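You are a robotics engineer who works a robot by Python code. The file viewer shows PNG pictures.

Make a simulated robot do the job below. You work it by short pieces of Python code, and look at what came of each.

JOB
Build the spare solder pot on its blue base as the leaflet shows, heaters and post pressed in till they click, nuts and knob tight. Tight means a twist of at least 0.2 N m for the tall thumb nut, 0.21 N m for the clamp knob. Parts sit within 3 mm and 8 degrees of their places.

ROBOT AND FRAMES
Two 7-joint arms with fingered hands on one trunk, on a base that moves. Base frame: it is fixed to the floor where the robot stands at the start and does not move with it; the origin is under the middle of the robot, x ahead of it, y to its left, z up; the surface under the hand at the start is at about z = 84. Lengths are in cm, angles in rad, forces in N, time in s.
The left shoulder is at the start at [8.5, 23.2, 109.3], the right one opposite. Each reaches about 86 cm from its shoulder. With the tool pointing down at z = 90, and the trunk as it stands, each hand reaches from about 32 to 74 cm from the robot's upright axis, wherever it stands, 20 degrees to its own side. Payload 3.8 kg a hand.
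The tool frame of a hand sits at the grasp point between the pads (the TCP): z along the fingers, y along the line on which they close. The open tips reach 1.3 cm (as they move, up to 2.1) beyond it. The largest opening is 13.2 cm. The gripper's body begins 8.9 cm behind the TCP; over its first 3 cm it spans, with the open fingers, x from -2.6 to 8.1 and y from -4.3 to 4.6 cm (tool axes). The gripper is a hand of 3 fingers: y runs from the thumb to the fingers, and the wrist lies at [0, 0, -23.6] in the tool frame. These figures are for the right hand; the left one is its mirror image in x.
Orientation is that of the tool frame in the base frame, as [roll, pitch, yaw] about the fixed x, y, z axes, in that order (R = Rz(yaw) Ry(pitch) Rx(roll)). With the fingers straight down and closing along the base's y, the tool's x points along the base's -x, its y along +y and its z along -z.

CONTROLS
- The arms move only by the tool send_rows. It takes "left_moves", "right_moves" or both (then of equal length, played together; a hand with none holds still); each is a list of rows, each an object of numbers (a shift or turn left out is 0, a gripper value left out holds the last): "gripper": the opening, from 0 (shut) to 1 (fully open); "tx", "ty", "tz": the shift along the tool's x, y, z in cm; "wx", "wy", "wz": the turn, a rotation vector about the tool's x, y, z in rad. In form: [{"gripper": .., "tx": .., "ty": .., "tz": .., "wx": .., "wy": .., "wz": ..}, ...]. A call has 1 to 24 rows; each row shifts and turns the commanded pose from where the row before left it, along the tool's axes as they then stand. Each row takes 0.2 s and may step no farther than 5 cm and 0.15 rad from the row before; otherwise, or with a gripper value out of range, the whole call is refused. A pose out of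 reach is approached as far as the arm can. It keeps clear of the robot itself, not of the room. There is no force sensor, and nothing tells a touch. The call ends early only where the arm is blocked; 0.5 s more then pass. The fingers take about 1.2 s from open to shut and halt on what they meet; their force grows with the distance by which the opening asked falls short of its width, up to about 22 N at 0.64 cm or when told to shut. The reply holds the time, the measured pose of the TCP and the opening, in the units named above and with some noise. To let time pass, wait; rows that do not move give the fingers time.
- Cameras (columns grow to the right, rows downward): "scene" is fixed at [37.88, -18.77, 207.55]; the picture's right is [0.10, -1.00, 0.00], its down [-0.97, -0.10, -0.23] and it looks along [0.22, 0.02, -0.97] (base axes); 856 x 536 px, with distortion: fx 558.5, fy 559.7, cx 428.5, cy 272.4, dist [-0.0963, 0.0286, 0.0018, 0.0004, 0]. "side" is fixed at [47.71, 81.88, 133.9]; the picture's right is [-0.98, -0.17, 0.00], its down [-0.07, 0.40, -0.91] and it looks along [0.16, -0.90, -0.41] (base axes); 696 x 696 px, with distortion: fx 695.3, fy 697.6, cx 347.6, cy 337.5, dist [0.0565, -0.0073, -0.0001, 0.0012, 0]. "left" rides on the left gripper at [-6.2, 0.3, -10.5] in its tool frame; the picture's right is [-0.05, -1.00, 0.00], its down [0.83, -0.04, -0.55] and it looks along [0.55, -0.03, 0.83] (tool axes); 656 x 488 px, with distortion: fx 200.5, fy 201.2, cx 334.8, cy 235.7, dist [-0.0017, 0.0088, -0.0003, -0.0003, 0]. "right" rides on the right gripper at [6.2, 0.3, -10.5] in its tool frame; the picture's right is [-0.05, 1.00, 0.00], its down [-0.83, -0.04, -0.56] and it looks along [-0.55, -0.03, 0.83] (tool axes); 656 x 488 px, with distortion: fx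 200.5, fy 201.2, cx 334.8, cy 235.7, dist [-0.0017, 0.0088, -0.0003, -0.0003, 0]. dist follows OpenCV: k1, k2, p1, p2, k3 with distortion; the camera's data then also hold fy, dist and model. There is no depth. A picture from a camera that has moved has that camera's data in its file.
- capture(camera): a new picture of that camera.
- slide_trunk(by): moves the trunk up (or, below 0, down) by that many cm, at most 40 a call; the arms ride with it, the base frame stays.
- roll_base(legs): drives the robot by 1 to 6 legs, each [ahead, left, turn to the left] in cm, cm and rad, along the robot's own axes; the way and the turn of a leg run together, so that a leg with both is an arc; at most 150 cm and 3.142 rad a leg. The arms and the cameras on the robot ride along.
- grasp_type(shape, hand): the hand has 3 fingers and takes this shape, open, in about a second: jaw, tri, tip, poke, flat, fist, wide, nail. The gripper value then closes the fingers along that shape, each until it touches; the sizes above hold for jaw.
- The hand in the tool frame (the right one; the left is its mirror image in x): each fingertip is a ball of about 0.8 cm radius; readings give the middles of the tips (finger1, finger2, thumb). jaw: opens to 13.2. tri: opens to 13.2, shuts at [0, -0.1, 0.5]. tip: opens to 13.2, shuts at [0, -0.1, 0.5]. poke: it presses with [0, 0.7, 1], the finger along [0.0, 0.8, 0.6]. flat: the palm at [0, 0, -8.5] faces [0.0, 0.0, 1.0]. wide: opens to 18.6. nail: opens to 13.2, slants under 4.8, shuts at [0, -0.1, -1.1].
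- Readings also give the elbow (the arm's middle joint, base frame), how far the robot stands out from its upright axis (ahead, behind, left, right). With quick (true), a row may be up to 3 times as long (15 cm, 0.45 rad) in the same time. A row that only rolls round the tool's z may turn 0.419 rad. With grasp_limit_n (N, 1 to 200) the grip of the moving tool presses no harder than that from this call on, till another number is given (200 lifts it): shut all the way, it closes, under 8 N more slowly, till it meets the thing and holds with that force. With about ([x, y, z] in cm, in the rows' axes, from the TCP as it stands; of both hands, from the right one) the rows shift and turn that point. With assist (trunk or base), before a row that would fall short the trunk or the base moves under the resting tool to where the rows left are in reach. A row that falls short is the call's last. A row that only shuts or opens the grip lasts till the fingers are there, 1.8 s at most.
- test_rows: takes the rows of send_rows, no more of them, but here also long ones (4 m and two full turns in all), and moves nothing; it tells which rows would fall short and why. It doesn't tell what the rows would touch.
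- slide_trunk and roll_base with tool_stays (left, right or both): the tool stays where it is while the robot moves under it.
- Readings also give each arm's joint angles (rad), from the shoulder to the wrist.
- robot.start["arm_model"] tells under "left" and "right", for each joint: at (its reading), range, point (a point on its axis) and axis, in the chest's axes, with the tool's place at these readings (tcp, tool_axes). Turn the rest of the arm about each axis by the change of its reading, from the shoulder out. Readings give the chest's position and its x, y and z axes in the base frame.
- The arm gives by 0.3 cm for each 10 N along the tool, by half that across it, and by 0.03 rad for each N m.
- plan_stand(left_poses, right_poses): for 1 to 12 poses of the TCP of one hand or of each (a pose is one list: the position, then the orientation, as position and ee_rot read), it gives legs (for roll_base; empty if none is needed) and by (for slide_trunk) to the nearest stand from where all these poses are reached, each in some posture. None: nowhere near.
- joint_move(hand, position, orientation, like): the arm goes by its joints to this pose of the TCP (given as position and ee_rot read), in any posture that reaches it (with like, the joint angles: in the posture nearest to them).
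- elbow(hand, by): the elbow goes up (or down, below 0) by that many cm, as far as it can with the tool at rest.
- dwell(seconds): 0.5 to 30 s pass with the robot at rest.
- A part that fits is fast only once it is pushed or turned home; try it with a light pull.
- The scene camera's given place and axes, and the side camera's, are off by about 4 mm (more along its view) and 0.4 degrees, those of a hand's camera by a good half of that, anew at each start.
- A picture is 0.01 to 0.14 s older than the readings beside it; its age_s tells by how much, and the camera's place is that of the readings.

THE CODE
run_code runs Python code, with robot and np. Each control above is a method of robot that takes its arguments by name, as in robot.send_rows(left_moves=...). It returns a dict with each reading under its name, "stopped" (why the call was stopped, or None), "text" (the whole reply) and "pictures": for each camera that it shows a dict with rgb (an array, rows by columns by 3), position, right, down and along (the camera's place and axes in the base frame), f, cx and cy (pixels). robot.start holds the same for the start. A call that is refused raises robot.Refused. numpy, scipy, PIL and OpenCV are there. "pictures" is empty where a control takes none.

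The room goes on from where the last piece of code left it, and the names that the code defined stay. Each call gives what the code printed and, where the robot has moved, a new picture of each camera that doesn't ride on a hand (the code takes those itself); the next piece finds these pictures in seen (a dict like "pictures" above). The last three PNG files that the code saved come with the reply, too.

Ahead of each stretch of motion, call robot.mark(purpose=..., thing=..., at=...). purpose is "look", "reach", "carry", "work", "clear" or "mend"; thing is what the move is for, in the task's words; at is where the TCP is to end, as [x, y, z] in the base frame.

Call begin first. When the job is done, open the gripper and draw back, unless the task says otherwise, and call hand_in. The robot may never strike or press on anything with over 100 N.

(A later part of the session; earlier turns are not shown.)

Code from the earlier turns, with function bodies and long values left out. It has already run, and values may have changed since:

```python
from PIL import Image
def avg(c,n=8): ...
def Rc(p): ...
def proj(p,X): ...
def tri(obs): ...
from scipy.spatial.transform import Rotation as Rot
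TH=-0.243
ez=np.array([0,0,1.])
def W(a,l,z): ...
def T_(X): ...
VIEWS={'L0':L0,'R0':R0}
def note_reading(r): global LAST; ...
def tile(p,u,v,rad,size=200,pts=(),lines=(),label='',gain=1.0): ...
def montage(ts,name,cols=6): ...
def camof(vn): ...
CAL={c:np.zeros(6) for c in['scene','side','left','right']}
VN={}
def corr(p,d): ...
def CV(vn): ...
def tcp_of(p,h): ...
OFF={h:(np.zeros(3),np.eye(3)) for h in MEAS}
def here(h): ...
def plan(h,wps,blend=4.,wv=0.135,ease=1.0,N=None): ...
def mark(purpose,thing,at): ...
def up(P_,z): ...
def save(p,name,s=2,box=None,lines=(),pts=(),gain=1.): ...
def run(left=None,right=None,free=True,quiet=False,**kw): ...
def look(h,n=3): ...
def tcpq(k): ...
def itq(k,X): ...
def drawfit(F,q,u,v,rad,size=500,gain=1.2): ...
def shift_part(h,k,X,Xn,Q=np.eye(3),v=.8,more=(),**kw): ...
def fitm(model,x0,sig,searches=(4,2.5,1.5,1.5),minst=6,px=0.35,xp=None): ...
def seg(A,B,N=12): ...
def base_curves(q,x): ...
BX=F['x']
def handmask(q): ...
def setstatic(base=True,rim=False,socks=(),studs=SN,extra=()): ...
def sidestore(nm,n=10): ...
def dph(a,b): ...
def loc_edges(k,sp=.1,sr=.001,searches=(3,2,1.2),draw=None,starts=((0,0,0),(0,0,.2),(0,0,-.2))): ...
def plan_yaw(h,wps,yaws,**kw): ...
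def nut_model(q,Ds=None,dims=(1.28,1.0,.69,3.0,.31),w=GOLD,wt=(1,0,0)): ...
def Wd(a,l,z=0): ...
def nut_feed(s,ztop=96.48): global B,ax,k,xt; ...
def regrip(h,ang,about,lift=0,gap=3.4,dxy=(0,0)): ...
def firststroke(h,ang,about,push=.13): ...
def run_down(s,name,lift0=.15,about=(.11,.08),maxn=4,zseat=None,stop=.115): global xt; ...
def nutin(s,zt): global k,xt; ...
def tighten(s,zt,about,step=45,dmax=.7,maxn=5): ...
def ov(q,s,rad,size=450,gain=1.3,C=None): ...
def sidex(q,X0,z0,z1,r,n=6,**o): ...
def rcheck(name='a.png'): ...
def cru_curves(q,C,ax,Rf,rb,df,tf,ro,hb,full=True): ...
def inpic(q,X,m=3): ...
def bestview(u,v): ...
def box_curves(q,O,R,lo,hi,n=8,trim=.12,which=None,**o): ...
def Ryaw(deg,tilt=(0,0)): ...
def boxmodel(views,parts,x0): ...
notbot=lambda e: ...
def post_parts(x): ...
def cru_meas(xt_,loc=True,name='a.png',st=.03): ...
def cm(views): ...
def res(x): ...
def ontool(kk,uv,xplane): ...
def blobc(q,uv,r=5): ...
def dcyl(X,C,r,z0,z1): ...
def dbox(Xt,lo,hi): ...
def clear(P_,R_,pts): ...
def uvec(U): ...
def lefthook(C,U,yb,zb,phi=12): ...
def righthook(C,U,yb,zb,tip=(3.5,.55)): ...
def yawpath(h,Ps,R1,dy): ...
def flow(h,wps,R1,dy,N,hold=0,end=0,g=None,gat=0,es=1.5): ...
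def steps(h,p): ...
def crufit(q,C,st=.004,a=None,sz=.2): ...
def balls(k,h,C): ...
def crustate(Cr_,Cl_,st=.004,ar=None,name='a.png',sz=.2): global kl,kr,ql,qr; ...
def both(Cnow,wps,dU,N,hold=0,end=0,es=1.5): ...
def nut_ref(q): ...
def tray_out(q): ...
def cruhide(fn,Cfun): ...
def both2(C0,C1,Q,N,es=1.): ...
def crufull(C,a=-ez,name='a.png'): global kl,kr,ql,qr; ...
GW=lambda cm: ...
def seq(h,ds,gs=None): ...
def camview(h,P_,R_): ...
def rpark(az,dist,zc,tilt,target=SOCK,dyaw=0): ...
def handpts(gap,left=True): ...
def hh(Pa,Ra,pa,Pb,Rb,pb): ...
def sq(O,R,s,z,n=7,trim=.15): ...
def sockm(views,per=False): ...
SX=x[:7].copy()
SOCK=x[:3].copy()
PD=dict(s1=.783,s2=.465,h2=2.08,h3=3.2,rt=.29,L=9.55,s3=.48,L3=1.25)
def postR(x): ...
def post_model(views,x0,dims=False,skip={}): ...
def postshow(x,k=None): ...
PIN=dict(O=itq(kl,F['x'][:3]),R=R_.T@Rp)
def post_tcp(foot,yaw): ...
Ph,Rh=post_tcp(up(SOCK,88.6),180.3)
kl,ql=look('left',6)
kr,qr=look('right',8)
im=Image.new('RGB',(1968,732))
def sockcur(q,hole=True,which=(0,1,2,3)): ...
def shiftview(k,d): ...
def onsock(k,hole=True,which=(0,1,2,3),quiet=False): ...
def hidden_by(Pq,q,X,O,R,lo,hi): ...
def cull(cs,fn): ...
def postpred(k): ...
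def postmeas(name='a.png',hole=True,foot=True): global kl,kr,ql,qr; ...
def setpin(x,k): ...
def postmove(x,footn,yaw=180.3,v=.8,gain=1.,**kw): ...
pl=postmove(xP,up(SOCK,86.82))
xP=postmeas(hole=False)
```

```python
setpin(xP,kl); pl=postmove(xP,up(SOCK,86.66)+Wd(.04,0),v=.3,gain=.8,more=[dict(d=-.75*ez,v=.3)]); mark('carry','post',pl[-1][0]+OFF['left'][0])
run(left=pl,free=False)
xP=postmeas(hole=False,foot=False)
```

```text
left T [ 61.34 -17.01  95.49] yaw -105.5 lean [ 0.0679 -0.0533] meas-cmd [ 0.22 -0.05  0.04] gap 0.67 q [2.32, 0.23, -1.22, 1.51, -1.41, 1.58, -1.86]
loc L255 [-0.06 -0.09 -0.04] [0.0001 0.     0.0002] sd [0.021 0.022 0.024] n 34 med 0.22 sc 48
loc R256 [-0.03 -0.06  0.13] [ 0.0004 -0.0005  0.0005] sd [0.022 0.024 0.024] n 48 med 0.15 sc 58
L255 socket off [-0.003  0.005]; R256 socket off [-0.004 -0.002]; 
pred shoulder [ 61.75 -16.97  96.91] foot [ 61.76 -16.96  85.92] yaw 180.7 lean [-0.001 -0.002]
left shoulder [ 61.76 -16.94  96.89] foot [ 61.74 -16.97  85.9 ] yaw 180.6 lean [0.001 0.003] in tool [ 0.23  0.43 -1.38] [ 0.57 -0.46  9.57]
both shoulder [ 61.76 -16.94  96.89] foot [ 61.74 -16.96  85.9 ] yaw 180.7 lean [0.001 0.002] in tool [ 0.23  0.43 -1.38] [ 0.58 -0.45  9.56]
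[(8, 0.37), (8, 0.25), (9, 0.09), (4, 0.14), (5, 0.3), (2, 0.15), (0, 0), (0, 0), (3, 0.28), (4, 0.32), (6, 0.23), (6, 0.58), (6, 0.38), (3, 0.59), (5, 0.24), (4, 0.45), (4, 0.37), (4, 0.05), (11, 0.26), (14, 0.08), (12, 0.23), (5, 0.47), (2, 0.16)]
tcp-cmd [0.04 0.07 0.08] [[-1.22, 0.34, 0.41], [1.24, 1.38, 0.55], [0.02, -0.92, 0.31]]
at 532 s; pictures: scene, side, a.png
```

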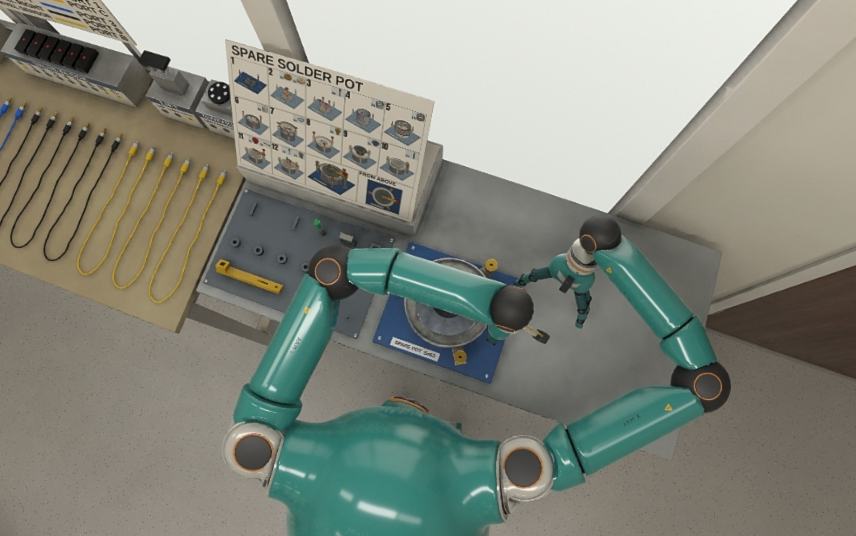

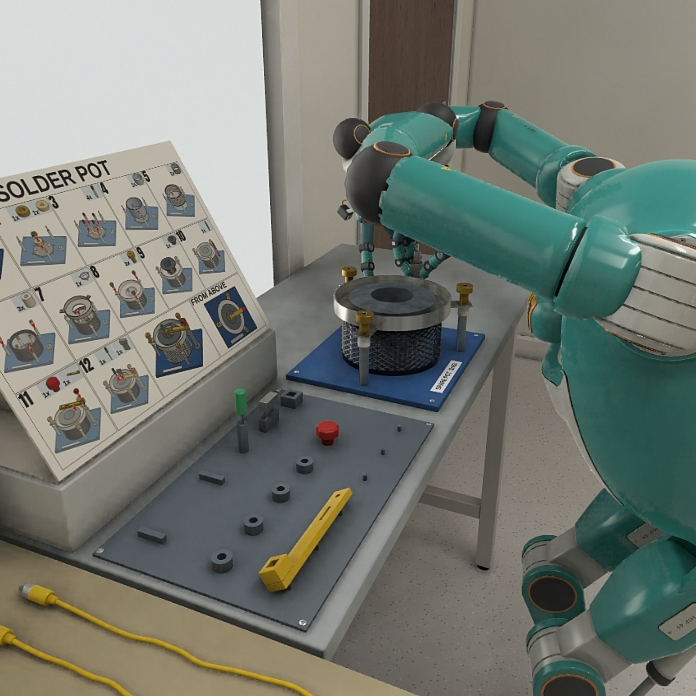

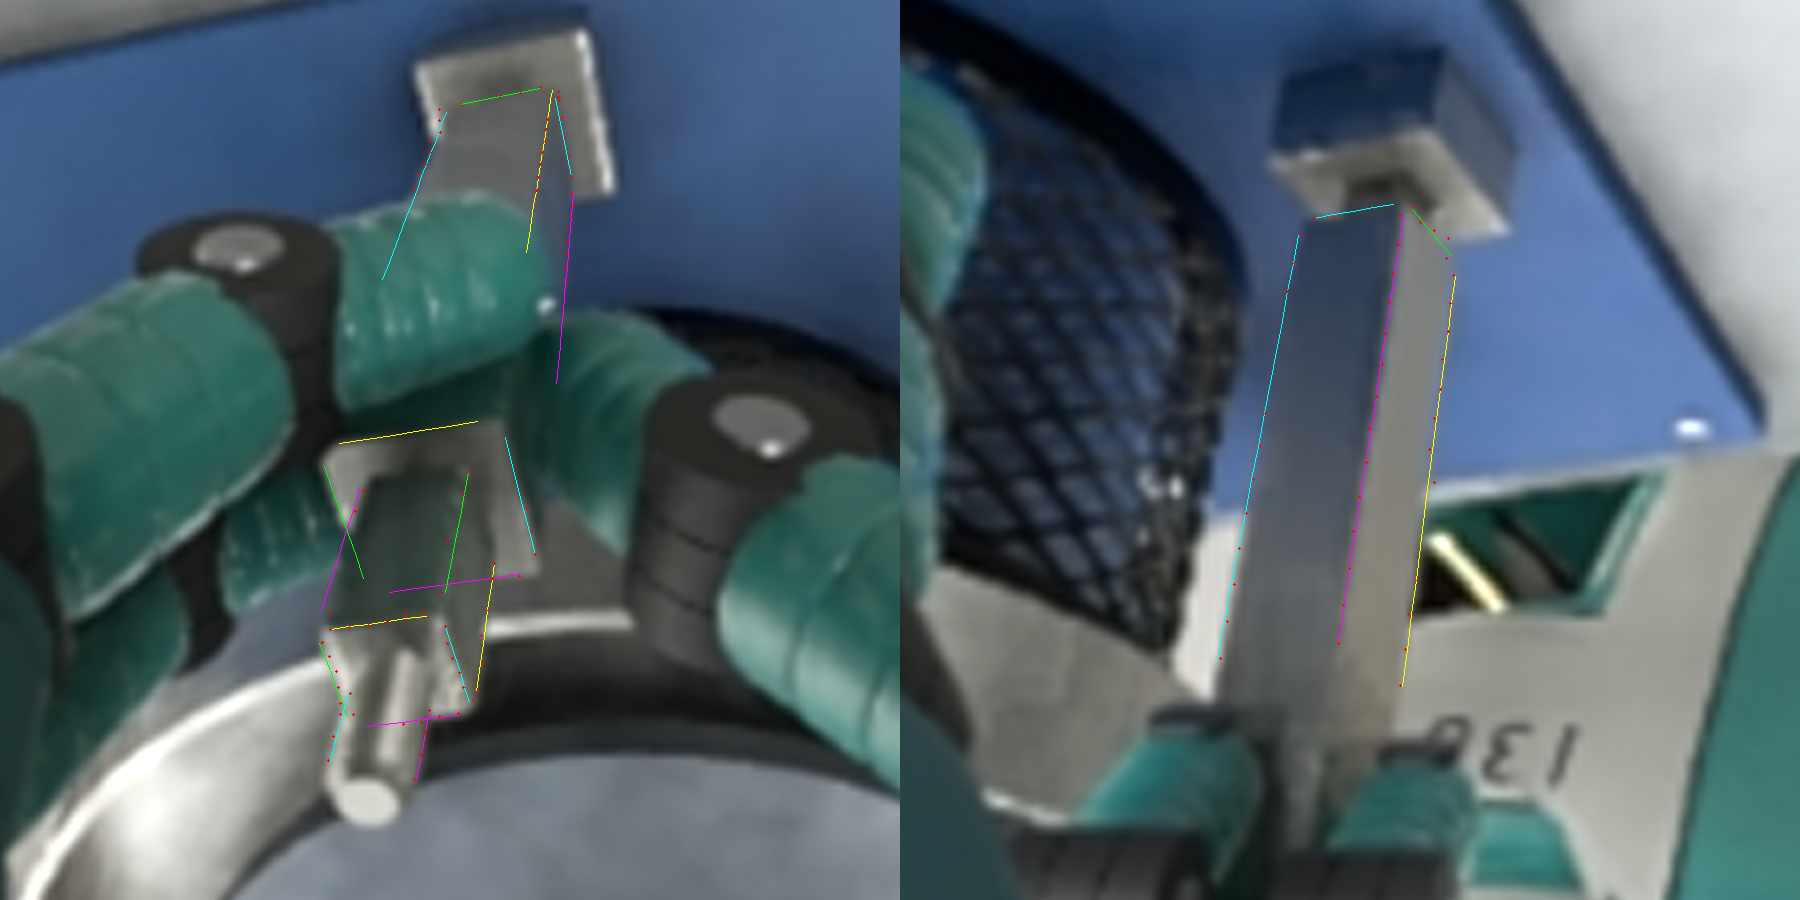

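```python
setpin(xP,kl); Z0=tcp_of(VIEWS[kl],'left')[0][2]
pl=plan('left',[dict(d=-.7*ez,v=.35,b=0),dict(d=-.85*ez,v=.28)],ease=.5); mark('work','post (press in till it clicks)',here('left')[0]-.8*ez)
run(left=pl,free=False)
xP=postmeas(hole=False,foot=False); print('tcp fell',Z0-tcp_of(VIEWS[kl],'left')[0][2])
```

```text
left T [ 61.2  -17.1   94.73] yaw -105.5 lean [ 0.0719 -0.0569] meas-cmd [ 0.09 -0.14  0.83] gap 0.72 q [2.3, 0.23, -1.23, 1.52, -1.43, 1.57, -1.85]
loc L257 [-0.1  -0.1   0.07] [ 0.0001 -0.0001  0.0004] sd [0.02  0.021 0.023] n 33 med 0.2 sc 47
loc R258 [-0.02  0.    0.19] [ 0.     -0.0002  0.001 ] sd [0.023 0.024 0.026] n 39 med 0.08 sc 47
L257 socket off [-0.003  0.005]; R258 socket off [-0.002 -0.002]; 
pred shoulder [ 61.68 -16.99  96.03] foot [ 61.71 -17.04  85.04] yaw 180.8 lean [-0.003  0.005]
left shoulder [ 61.72 -16.95  96.1 ] foot [ 61.7  -17.03  85.11] yaw 179.9 lean [0.002 0.007] in tool [ 0.27  0.47 -1.46] [ 0.58 -0.46  9.49]
both shoulder [ 61.7  -17.    96.17] foot [ 61.7  -17.03  85.18] yaw 180.2 lean [0.    0.003] in tool [ 0.22  0.47 -1.53] [ 0.59 -0.46  9.42]
[(7, 0.26), (8, 0.16), (9, 0.16), (5, 0.24), (5, 0.26), (2, 0.25), (0, 0), (0, 0), (2, 0.28), (5, 0.5), (6, 0.09), (5, 0.29), (6, 0.25), (4, 0.56), (4, 0.12), (2, 0.04), (3, 0.29), (4, 0.17), (14, 0.17), (14, 0.21), (12, 0.17), (5, 0.08), (2, 0.09)]
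tcp-cmd [-0.09 -0.02  0.87] [[-1.22, 0.4, 0.43], [1.19, 1.39, 0.37], [0.01, -0.96, 0.2]]
tcp fell 0.7615173274130314
at 533 s; pictures: scene, side, a.png
```

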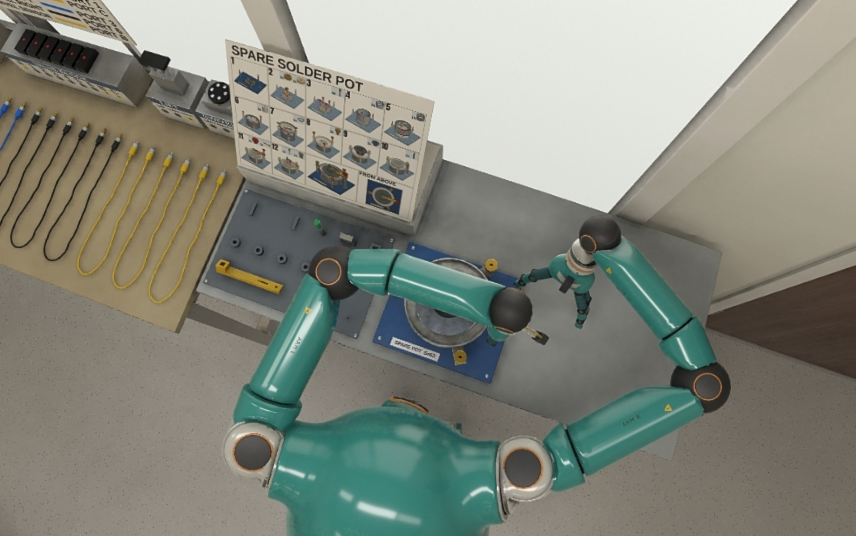

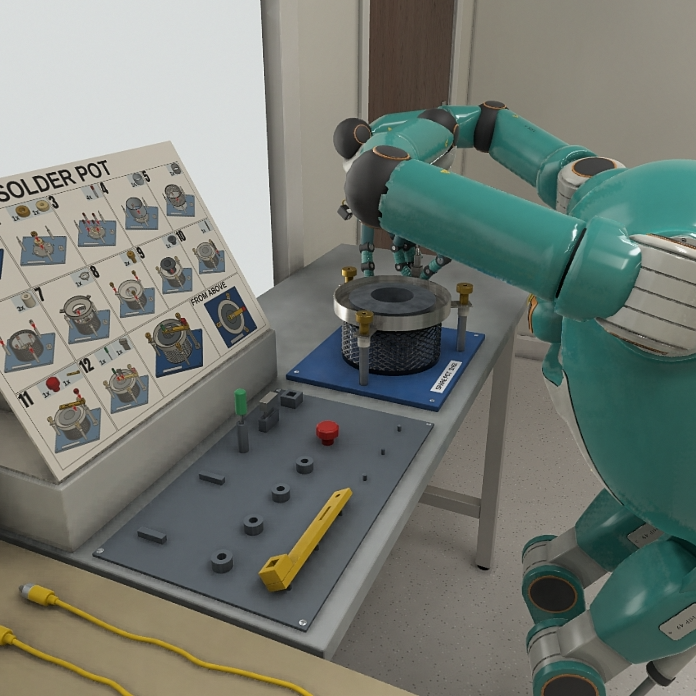

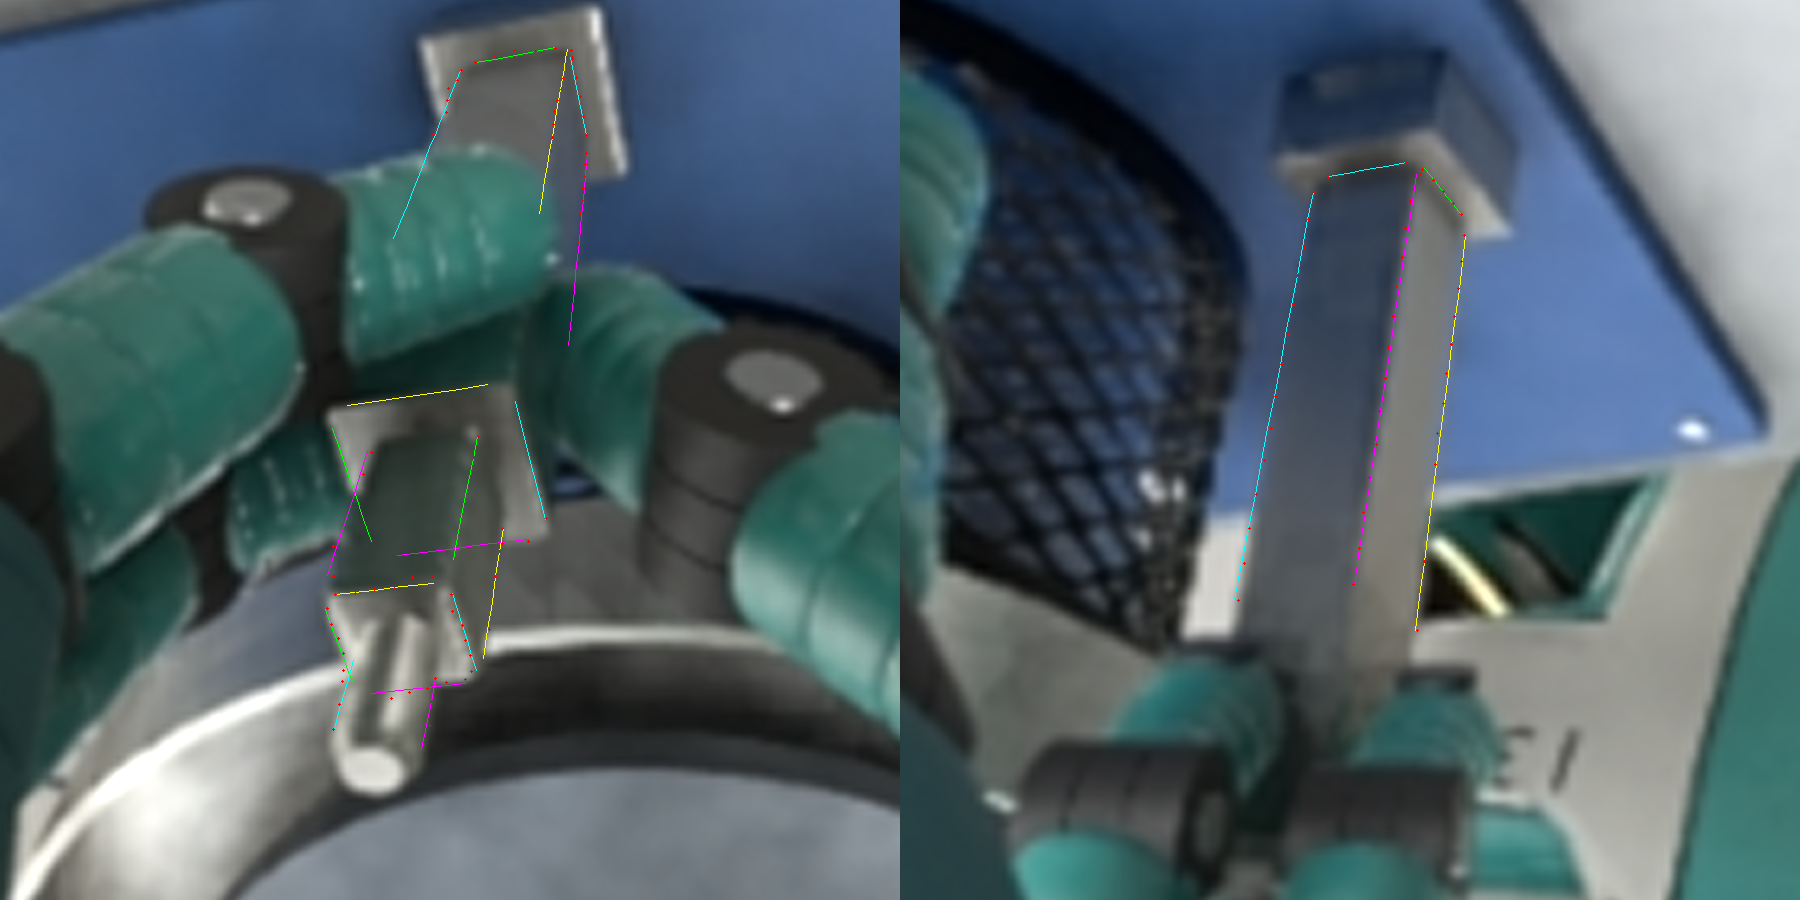

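```python
kpress=kr
mark('work','post (light pull to check)',here('left')[0]+1.2*ez)
run(left=plan('left',[dict(d=1.22*ez,v=.45)],ease=.5),free=False)
xP=postmeas(hole=False,foot=False,name='b.png')
uv=proj(qr,SOCK); montage([tile(CV(kpress),uv[0],uv[1],22,600,gain=1.5),tile(qr,uv[0],uv[1],22,600,gain=1.5)],'a.png')
```

```text
left T [ 61.25 -17.1   94.92] yaw -105.5 lean [ 0.0655 -0.0525] meas-cmd [ 0.13 -0.14 -0.2 ] gap 0.52 q [2.31, 0.23, -1.23, 1.51, -1.42, 1.58, -1.85]
loc L259 [-0.09 -0.1   0.06] [ 0.0001 -0.0002  0.0005] sd [0.02  0.021 0.02 ] n 37 med 0.19 sc 50
loc R260 [-0.06 -0.14  0.15] [ 0.0005 -0.0008  0.0003] sd [0.023 0.024 0.025] n 42 med 0.1 sc 49
L259 socket off [-0.002  0.004]; R260 socket off [-0.017 -0.001]; 
pred shoulder [ 61.72 -16.99  96.22] foot [ 61.68 -17.    85.23] yaw 180.8 lean [0.003 0.001]
left shoulder [ 61.7  -17.01  96.18] foot [ 61.7  -17.03  85.19] yaw 179.9 lean [0.    0.001] in tool [ 0.21  0.41 -1.34] [ 0.56 -0.44  9.61]
both shoulder [ 61.71 -16.99  96.15] foot [ 61.71 -17.    85.16] yaw 180.5 lean [0.    0.001] in tool [ 0.23  0.41 -1.31] [ 0.59 -0.43  9.64]
[(7, 0.27), (9, 0.12), (7, 0.19), (5, 0.15), (5, 0.39), (2, 0.3), (0, 0), (0, 0), (2, 0.21), (6, 0.27), (6, 0.3), (5, 0.09), (6, 0.36), (3, 0.53), (3, 0.09), (3, 0.39), (2, 0.31), (4, 0.06), (11, 0.18), (14, 0.13), (12, 0.12), (5, 0.13), (5, 0.55)]
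tcp-cmd [-0.05 -0.01 -0.16] [[-1.18, 0.38, 0.49], [1.2, 1.36, 0.51], [-0.01, -1.01, 0.32]]
at 534 s; pictures: scene, side, b.png, a.png
```

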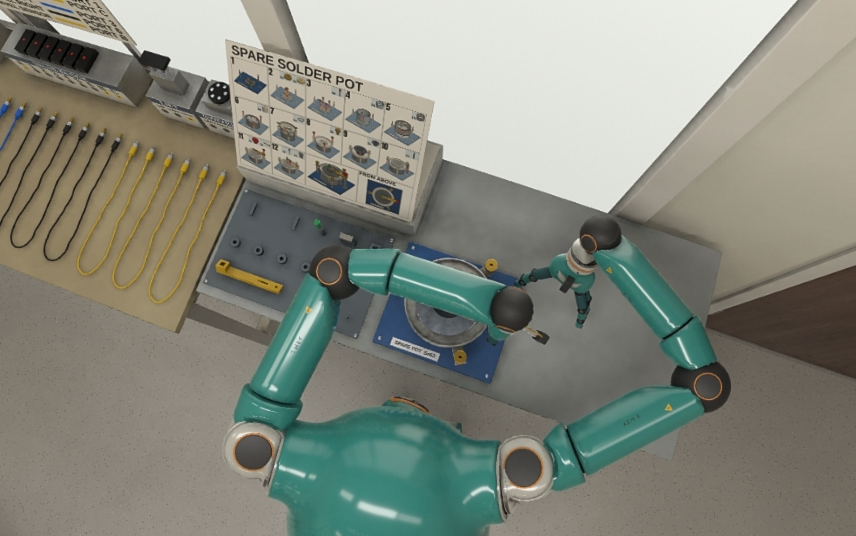

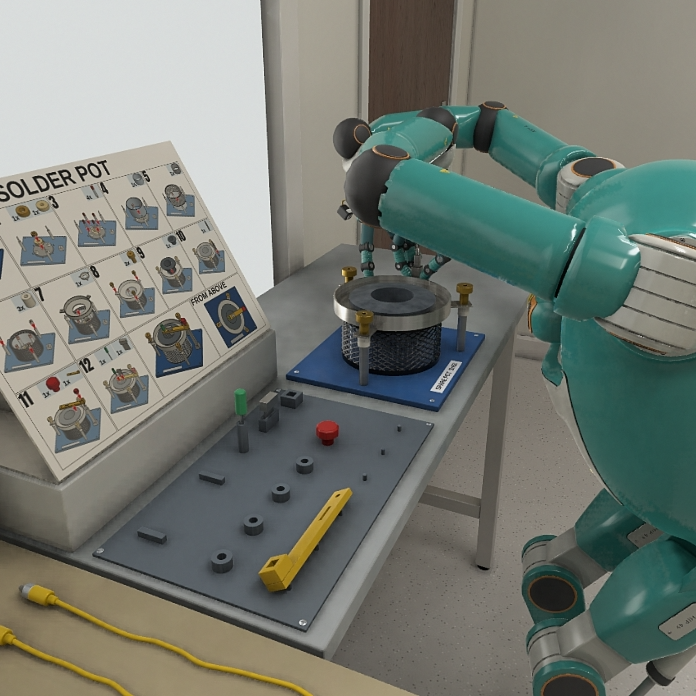

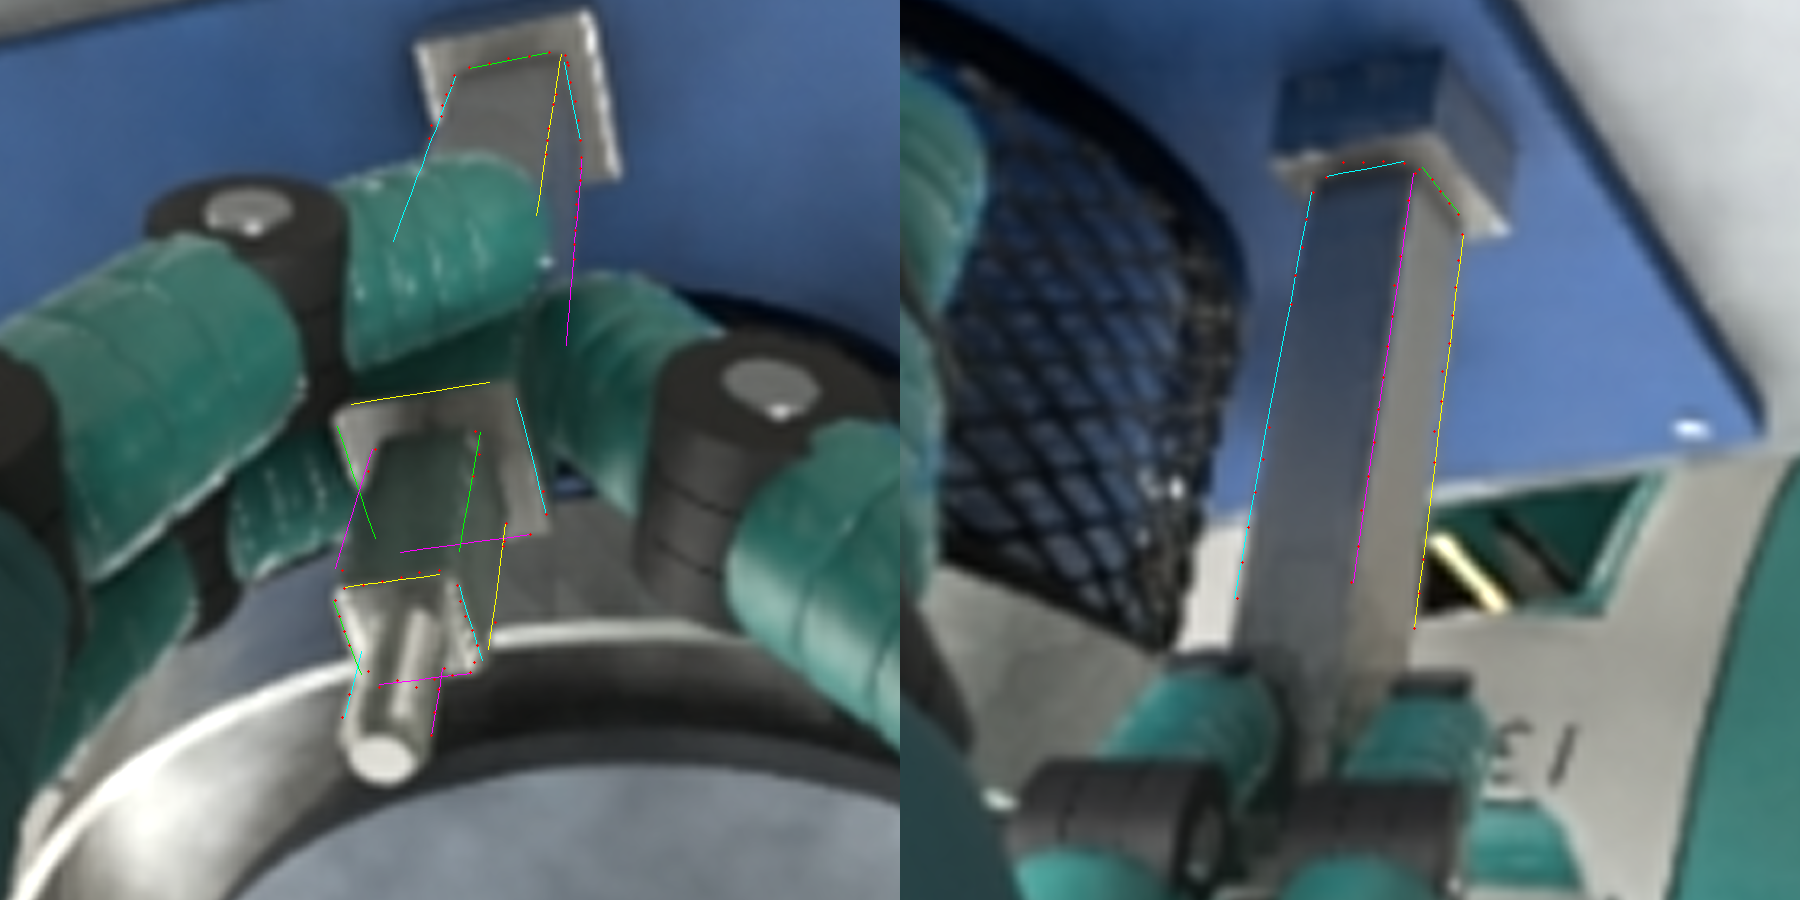

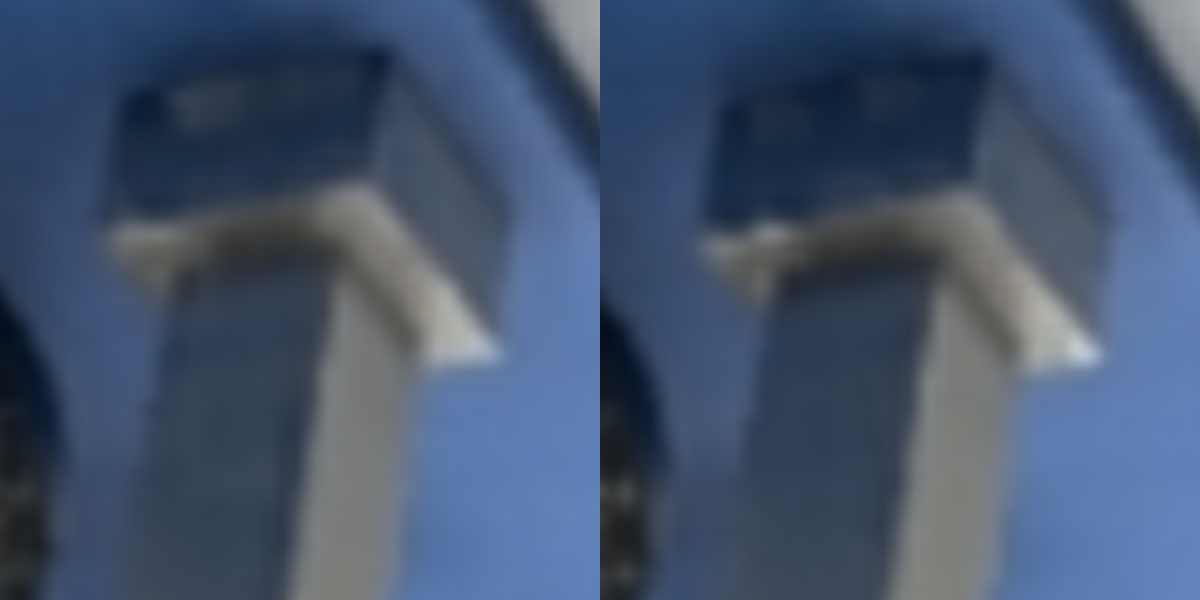

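```python
PSH=up(SOCK,96.12)
qs=sidestore('arm0',12); qc=corr(avg('scene',10),CAL['scene'])
Xa=W(53.7,40,85.7)
c=[]
for k in VIEWS:
    q=CV(k); d=Xa-q['position']; D=np.linalg.norm(d)
    if D<42 and d@q['along']>0:
        uv=proj(q,Xa); u2=proj(q,W(54.1,46.4,86.8)); u3=proj(q,W(53.5,33,85.5)); hm=handmask(q)
        if all(5<w[0]<650 and 5<w[1]<482 and hm[int(w[1]),int(w[0])]==0 for w in(uv,u2,u3)): c.append((k,D,(u2+u3)/2,np.linalg.norm(u2-u3)))
print([(k,round(D),round(s)) for k,D,_,s in c])
montage([tile(CV(k),uv[0],uv[1],s*.75+6,320,label=k,gain=1.1) for k,D,uv,s in sorted(c,key=lambda e:-e[3])][:18],'c.png',6)
uv=proj(qs,Xa); uc=proj(qc,Xa); montage([tile(qs,uv[0],uv[1],65,900),tile(qc,uc[0],uc[1],45,900)],'a.png')
```

```text
[('L2', 28, 98), ('L17', 23, 129), ('L18', 21, 145), ('L19', 21, 144), ('L22', 23, 242), ('L79', 25, 117), ('L80', 24, 127)]
at 534 s; pictures: c.png, a.png
```

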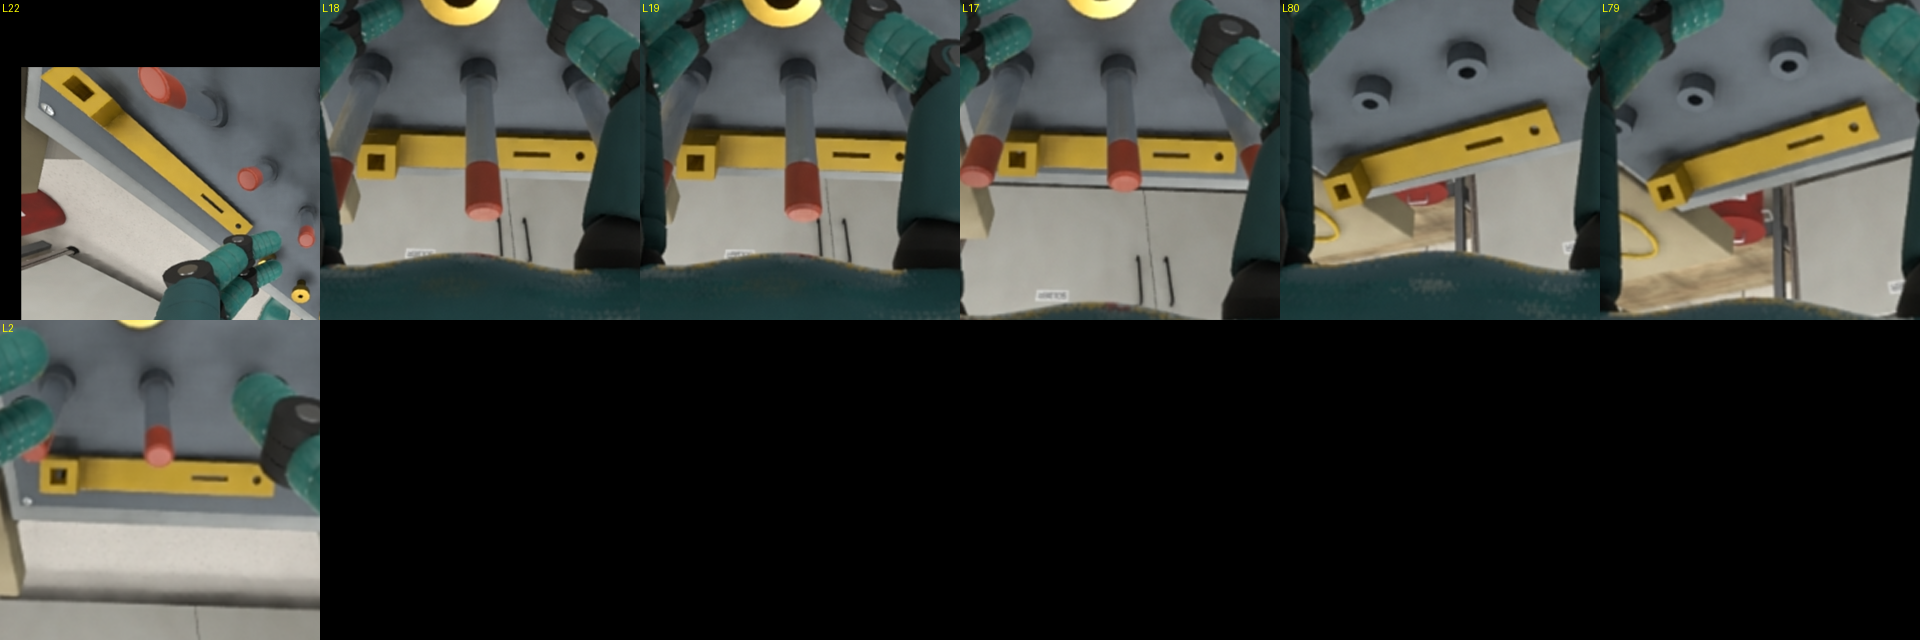

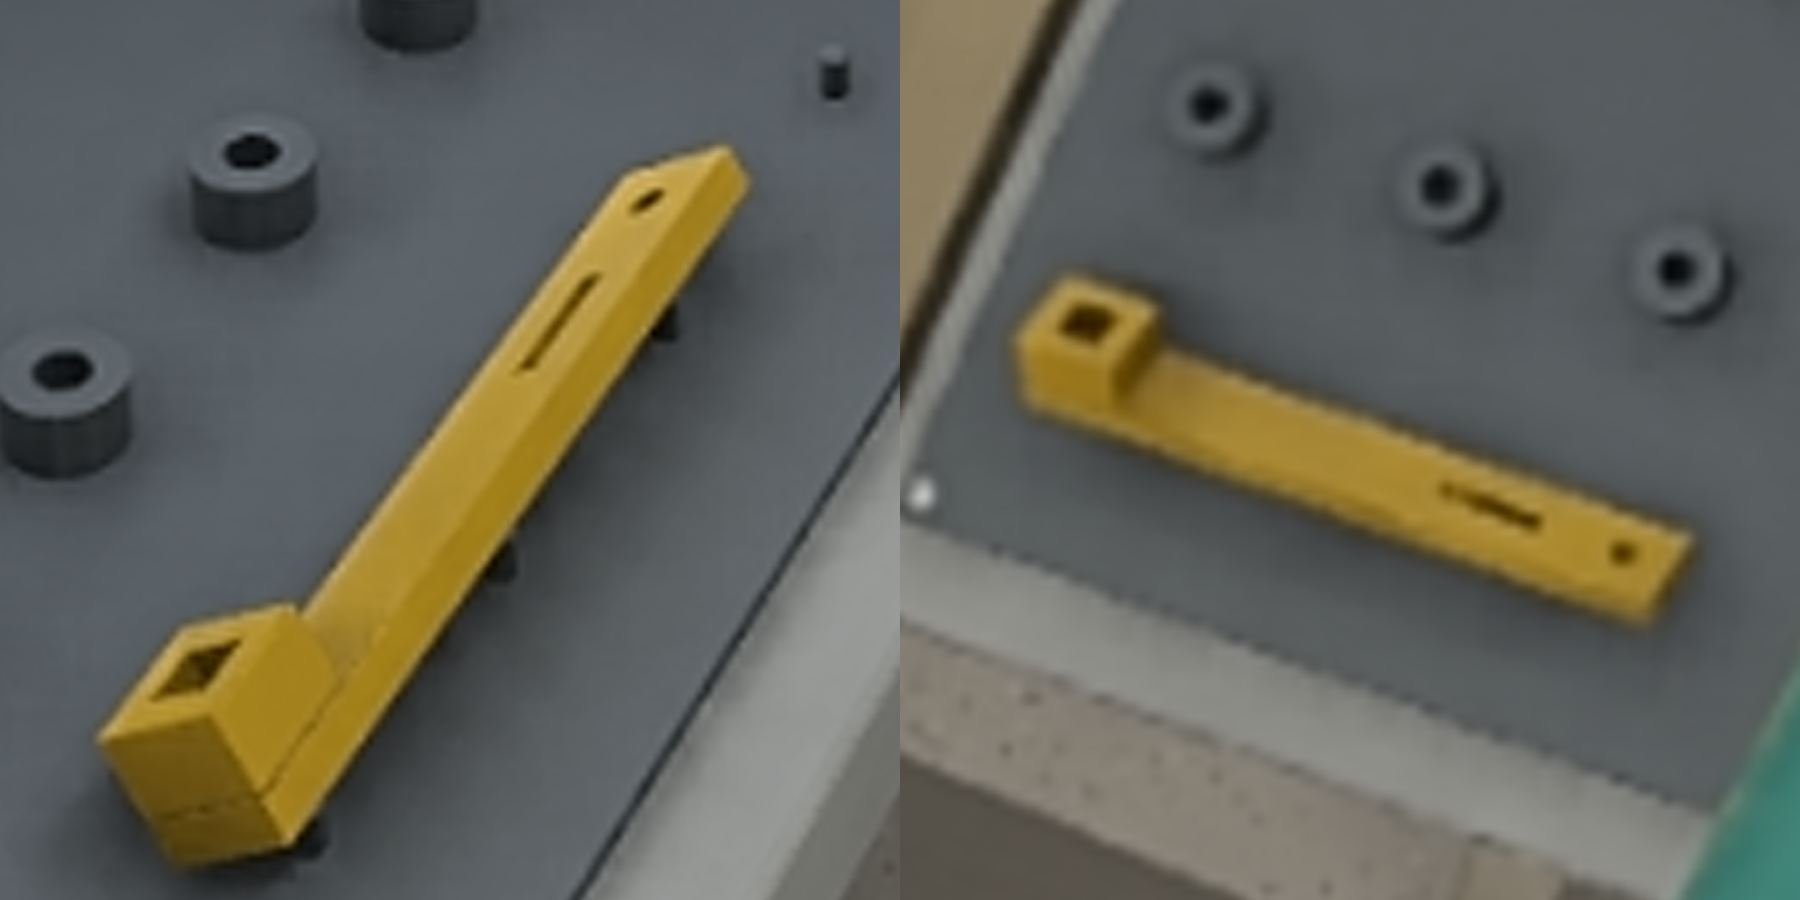

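```python
YEL=(.5,.5,-1.)
AD=dict(w=1.0,t=.7,H=2.1,b=1.0,Lf=14.5,hs=.52,dR=13.2,rR=.27,dS=9.9,ls=1.1,ws=.15)
ADK=list(AD)
def armR(x): return Rot.from_euler('z',TH+np.radians(x[3])).as_matrix()@Rot.from_euler('y',np.radians(x[4])).as_matrix()@Rot.from_euler('x',np.radians(x[5])).as_matrix()
def arm_edges(q,O,R,D,holes=True):
    """named 3D curves of the yellow arm"""
    w,t,H,b,Lf=D['w'],D['t'],D['H'],D['b'],D['Lf']; E={}
    def S(n,A,B,nrm,N=8,tr=.15):
        A=np.array(A,float); B=np.array(B,float); e=(B-A)/np.linalg.norm(B-A); E[n]=(O+seg(A+tr*e,B-tr*e,N)@R.T,[R@np.array(v,float) for v in nrm])
    for s in(-1,1):
        S('bot%d'%s,(-b,s*w,0),(Lf,s*w,0),[(0,s,0),(0,0,-1)],30); S('top%d'%s,(b,s*w,t),(Lf,s*w,t),[(0,s,0),(0,0,1)],26)
        S('ev%d'%s,(Lf,s*w,0),(Lf,s*w,t),[(0,s,0),(1,0,0)],3,.1); S('bv%d'%s,(-b,s*w,0),(-b,s*w,H),[(0,s,0),(-1,0,0)],6); S('bi%d'%s,(b,s*w,t),(b,s*w,H),[(0,s,0),(1,0,0)],5)
        S('bt%d'%s,(-b,s*w,H),(b,s*w,H),[(0,s,0),(0,0,1)],6); S('be%d'%s,(s*b,-w,H),(s*b,w,H),[(s,0,0),(0,0,1)],6)
        if holes:
            h=D['hs']; S('ha%d'%s,(-h,s*h,H),(h,s*h,H),[(0,0,1)],5,.1); S('hb%d'%s,(s*h,-h,H),(s*h,h,H),[(0,0,1)],5,.1)
            S('sl%d'%s,(D['dS']-D['ls'],s*D['ws'],t),(D['dS']+D['ls'],s*D['ws'],t),[(0,0,1)],7); S('se%d'%s,(D['dS']+s*D['ls'],-D['ws'],t),(D['dS']+s*D['ls'],D['ws'],t),[(0,0,1)],2,.08)
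    S('e0',(Lf,-w,0),(Lf,w,0),[(1,0,0),(0,0,-1)],6); S('e1',(Lf,-w,t),(Lf,w,t),[(1,0,0),(0,0,1)],6); S('b0',(-b,-w,0),(-b,w,0),[(-1,0,0),(0,0,-1)],6)
    if holes: a=np.linspace(0,2*np.pi,14); E['rh']=(O+np.c_[D['dR']+D['rR']*np.cos(a),D['rR']*np.sin(a),np.full(14,t)]@R.T,[R[:,2]])
    return E
def arm_model(views,x0,dims=(),per=False,extra=None):
    def unpack(x):
        D=dict(AD); D.update(zip(dims,x[6:6+len(dims)])); return D
    D0=unpack(x0); R0=armR(x0); sel=[]
    for q in views:
        S_=[]
        for n,(X,nrm) in arm_edges(q,x0[:3],R0,D0).items():
            v=q['position']-X.mean(0); v/=np.linalg.norm(v); fr=[a@v for a in nrm]
            if max(fr)<.12: continue
            if n[:2] in('sl','se','rh') and q['f']/np.linalg.norm(q['position']-X.mean(0))<8: continue
            ok=inpic(q,X)&~hidden_by(None,q,X+.03*v,x0[:3],R0,(-D0['b'],-D0['w'],0),(D0['b'],D0['w'],D0['H']))&~hidden_by(None,q,X+.03*v,x0[:3],R0,(-D0['b'],-D0['w'],0),(D0['Lf'],D0['w'],D0['t']))
            if extra: ok&=~extra(q,X)
            inner=len(fr)==2 and min(fr)>0
            if inner and min(fr)<.25: continue
            if ok.sum()>=2: S_.append((n,ok,dict(minst=4 if inner else 8,wt=.6 if inner else 1.)))
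        sel.append(S_)
    def m(x):
        D=unpack(x); R=armR(x); c=[]
        for i,(q,S_) in enumerate(zip(views,sel)):
            O=x[:3]+(x[6+len(dims)+3*i:9+len(dims)+3*i] if per else 0); E=arm_edges(q,O,R,D)
            c+=[(q,E[n][0][ok],o) for n,ok,o in S_]
        return c
    return m
f=lambda u0,v0,rad,px,py,x0=0:(u0+(px-x0-450)*rad/450,v0+(py-450)*rad/450)
for nm,ps,pc in(('sq',(193,671),(1088,322)),('rh',(647,200),(1622,552)),('slot',(560,322),(1492,505))):
    X,e=tri([(qs,*f(uv[0],uv[1],65,*ps)),(qc,*f(uc[0],uc[1],45,*pc,900))]); print(nm,np.round(T_(X),2),e)
x0=np.r_[W(53.3,46.35,85.0),-90,0,0]
for rl in(-30,30):
    x0[5]=rl; print(rl,np.round(T_(x0[:3]+armR(x0)@[0,0,2.1]),2))
```

```text
sq [54.31 46.58 86.7 ] [[0.1, 0.1], [0.0, -0.0]]
rh [53.61 33.16 85.57] [[-0.2, -0.0], [0.0, 0.1]]
slot [53.61 36.44 85.51] [[-0.3, -0.0], [0.0, 0.1]]
-30 [54.35 46.35 86.82]
30 [52.25 46.35 86.82]
at 534 s; pictures: none, as the robot has not moved
```

```python
vs=[qs,qc,CV('L80'),CV('L79'),CV('L2'),CV('L22')]
x0=np.r_[W(53.3,46.58,84.87),-90,0,-28]; AD.update(dR=13.42,dS=10.14,Lf=14.5)
dims=ADK; xx=np.r_[x0,[AD[k] for k in dims],np.zeros(3*len(vs))]
sig=[.2,.2,.2,1,1,4]+[.15,.15,.2,.15,.3,.06,.1,.05,.1,.15,.05]+[.03,.03,.03]+[.08]*(3*len(vs)-3)
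for se in((5,3.5),(3,2,1.3)):
    F=fitm(arm_model(vs,xx,dims,True),xx,sig,searches=se,xp=np.r_[xx[:6+len(dims)],np.zeros(3*len(vs))]); xx=F['x']
print(np.round(T_(xx[:3]),2),np.round(xx[3:6],1),dict(zip(dims,np.round(xx[6:6+len(dims)],3))),np.round(xx[6+len(dims):].reshape(-1,3),2))
ts=[]
for q in vs:
    a=proj(q,xx[:3]); b=proj(q,xx[:3]+armR(xx)[:,0]*13.5); ts.append(drawfit(F,q,*(a+b)/2,np.abs(a-b).max()*.62+8,660,1.1))
montage(ts,'a.png',3)
```

```text
[53.12 46.57 84.92] [-89.7  -0.  -31.8] {'w': np.float64(1.096), 't': np.float64(0.758), 'H': np.float64(2.159), 'b': np.float64(1.178), 'Lf': np.float64(14.583), 'hs': np.float64(0.53), 'dR': np.float64(13.425), 'rR': np.float64(0.278), 'dS': np.float64(10.114), 'ls': np.float64(1.26), 'ws': np.float64(0.174)} [[ 0.01  0.01 -0.  ]
 [ 0.03 -0.01 -0.01]
 [-0.02 -0.03  0.06]
 [-0.15 -0.07 -0.05]
 [ 0.03  0.05  0.  ]
 [ 0.01 -0.01  0.02]]
at 534 s; pictures: a.png
```

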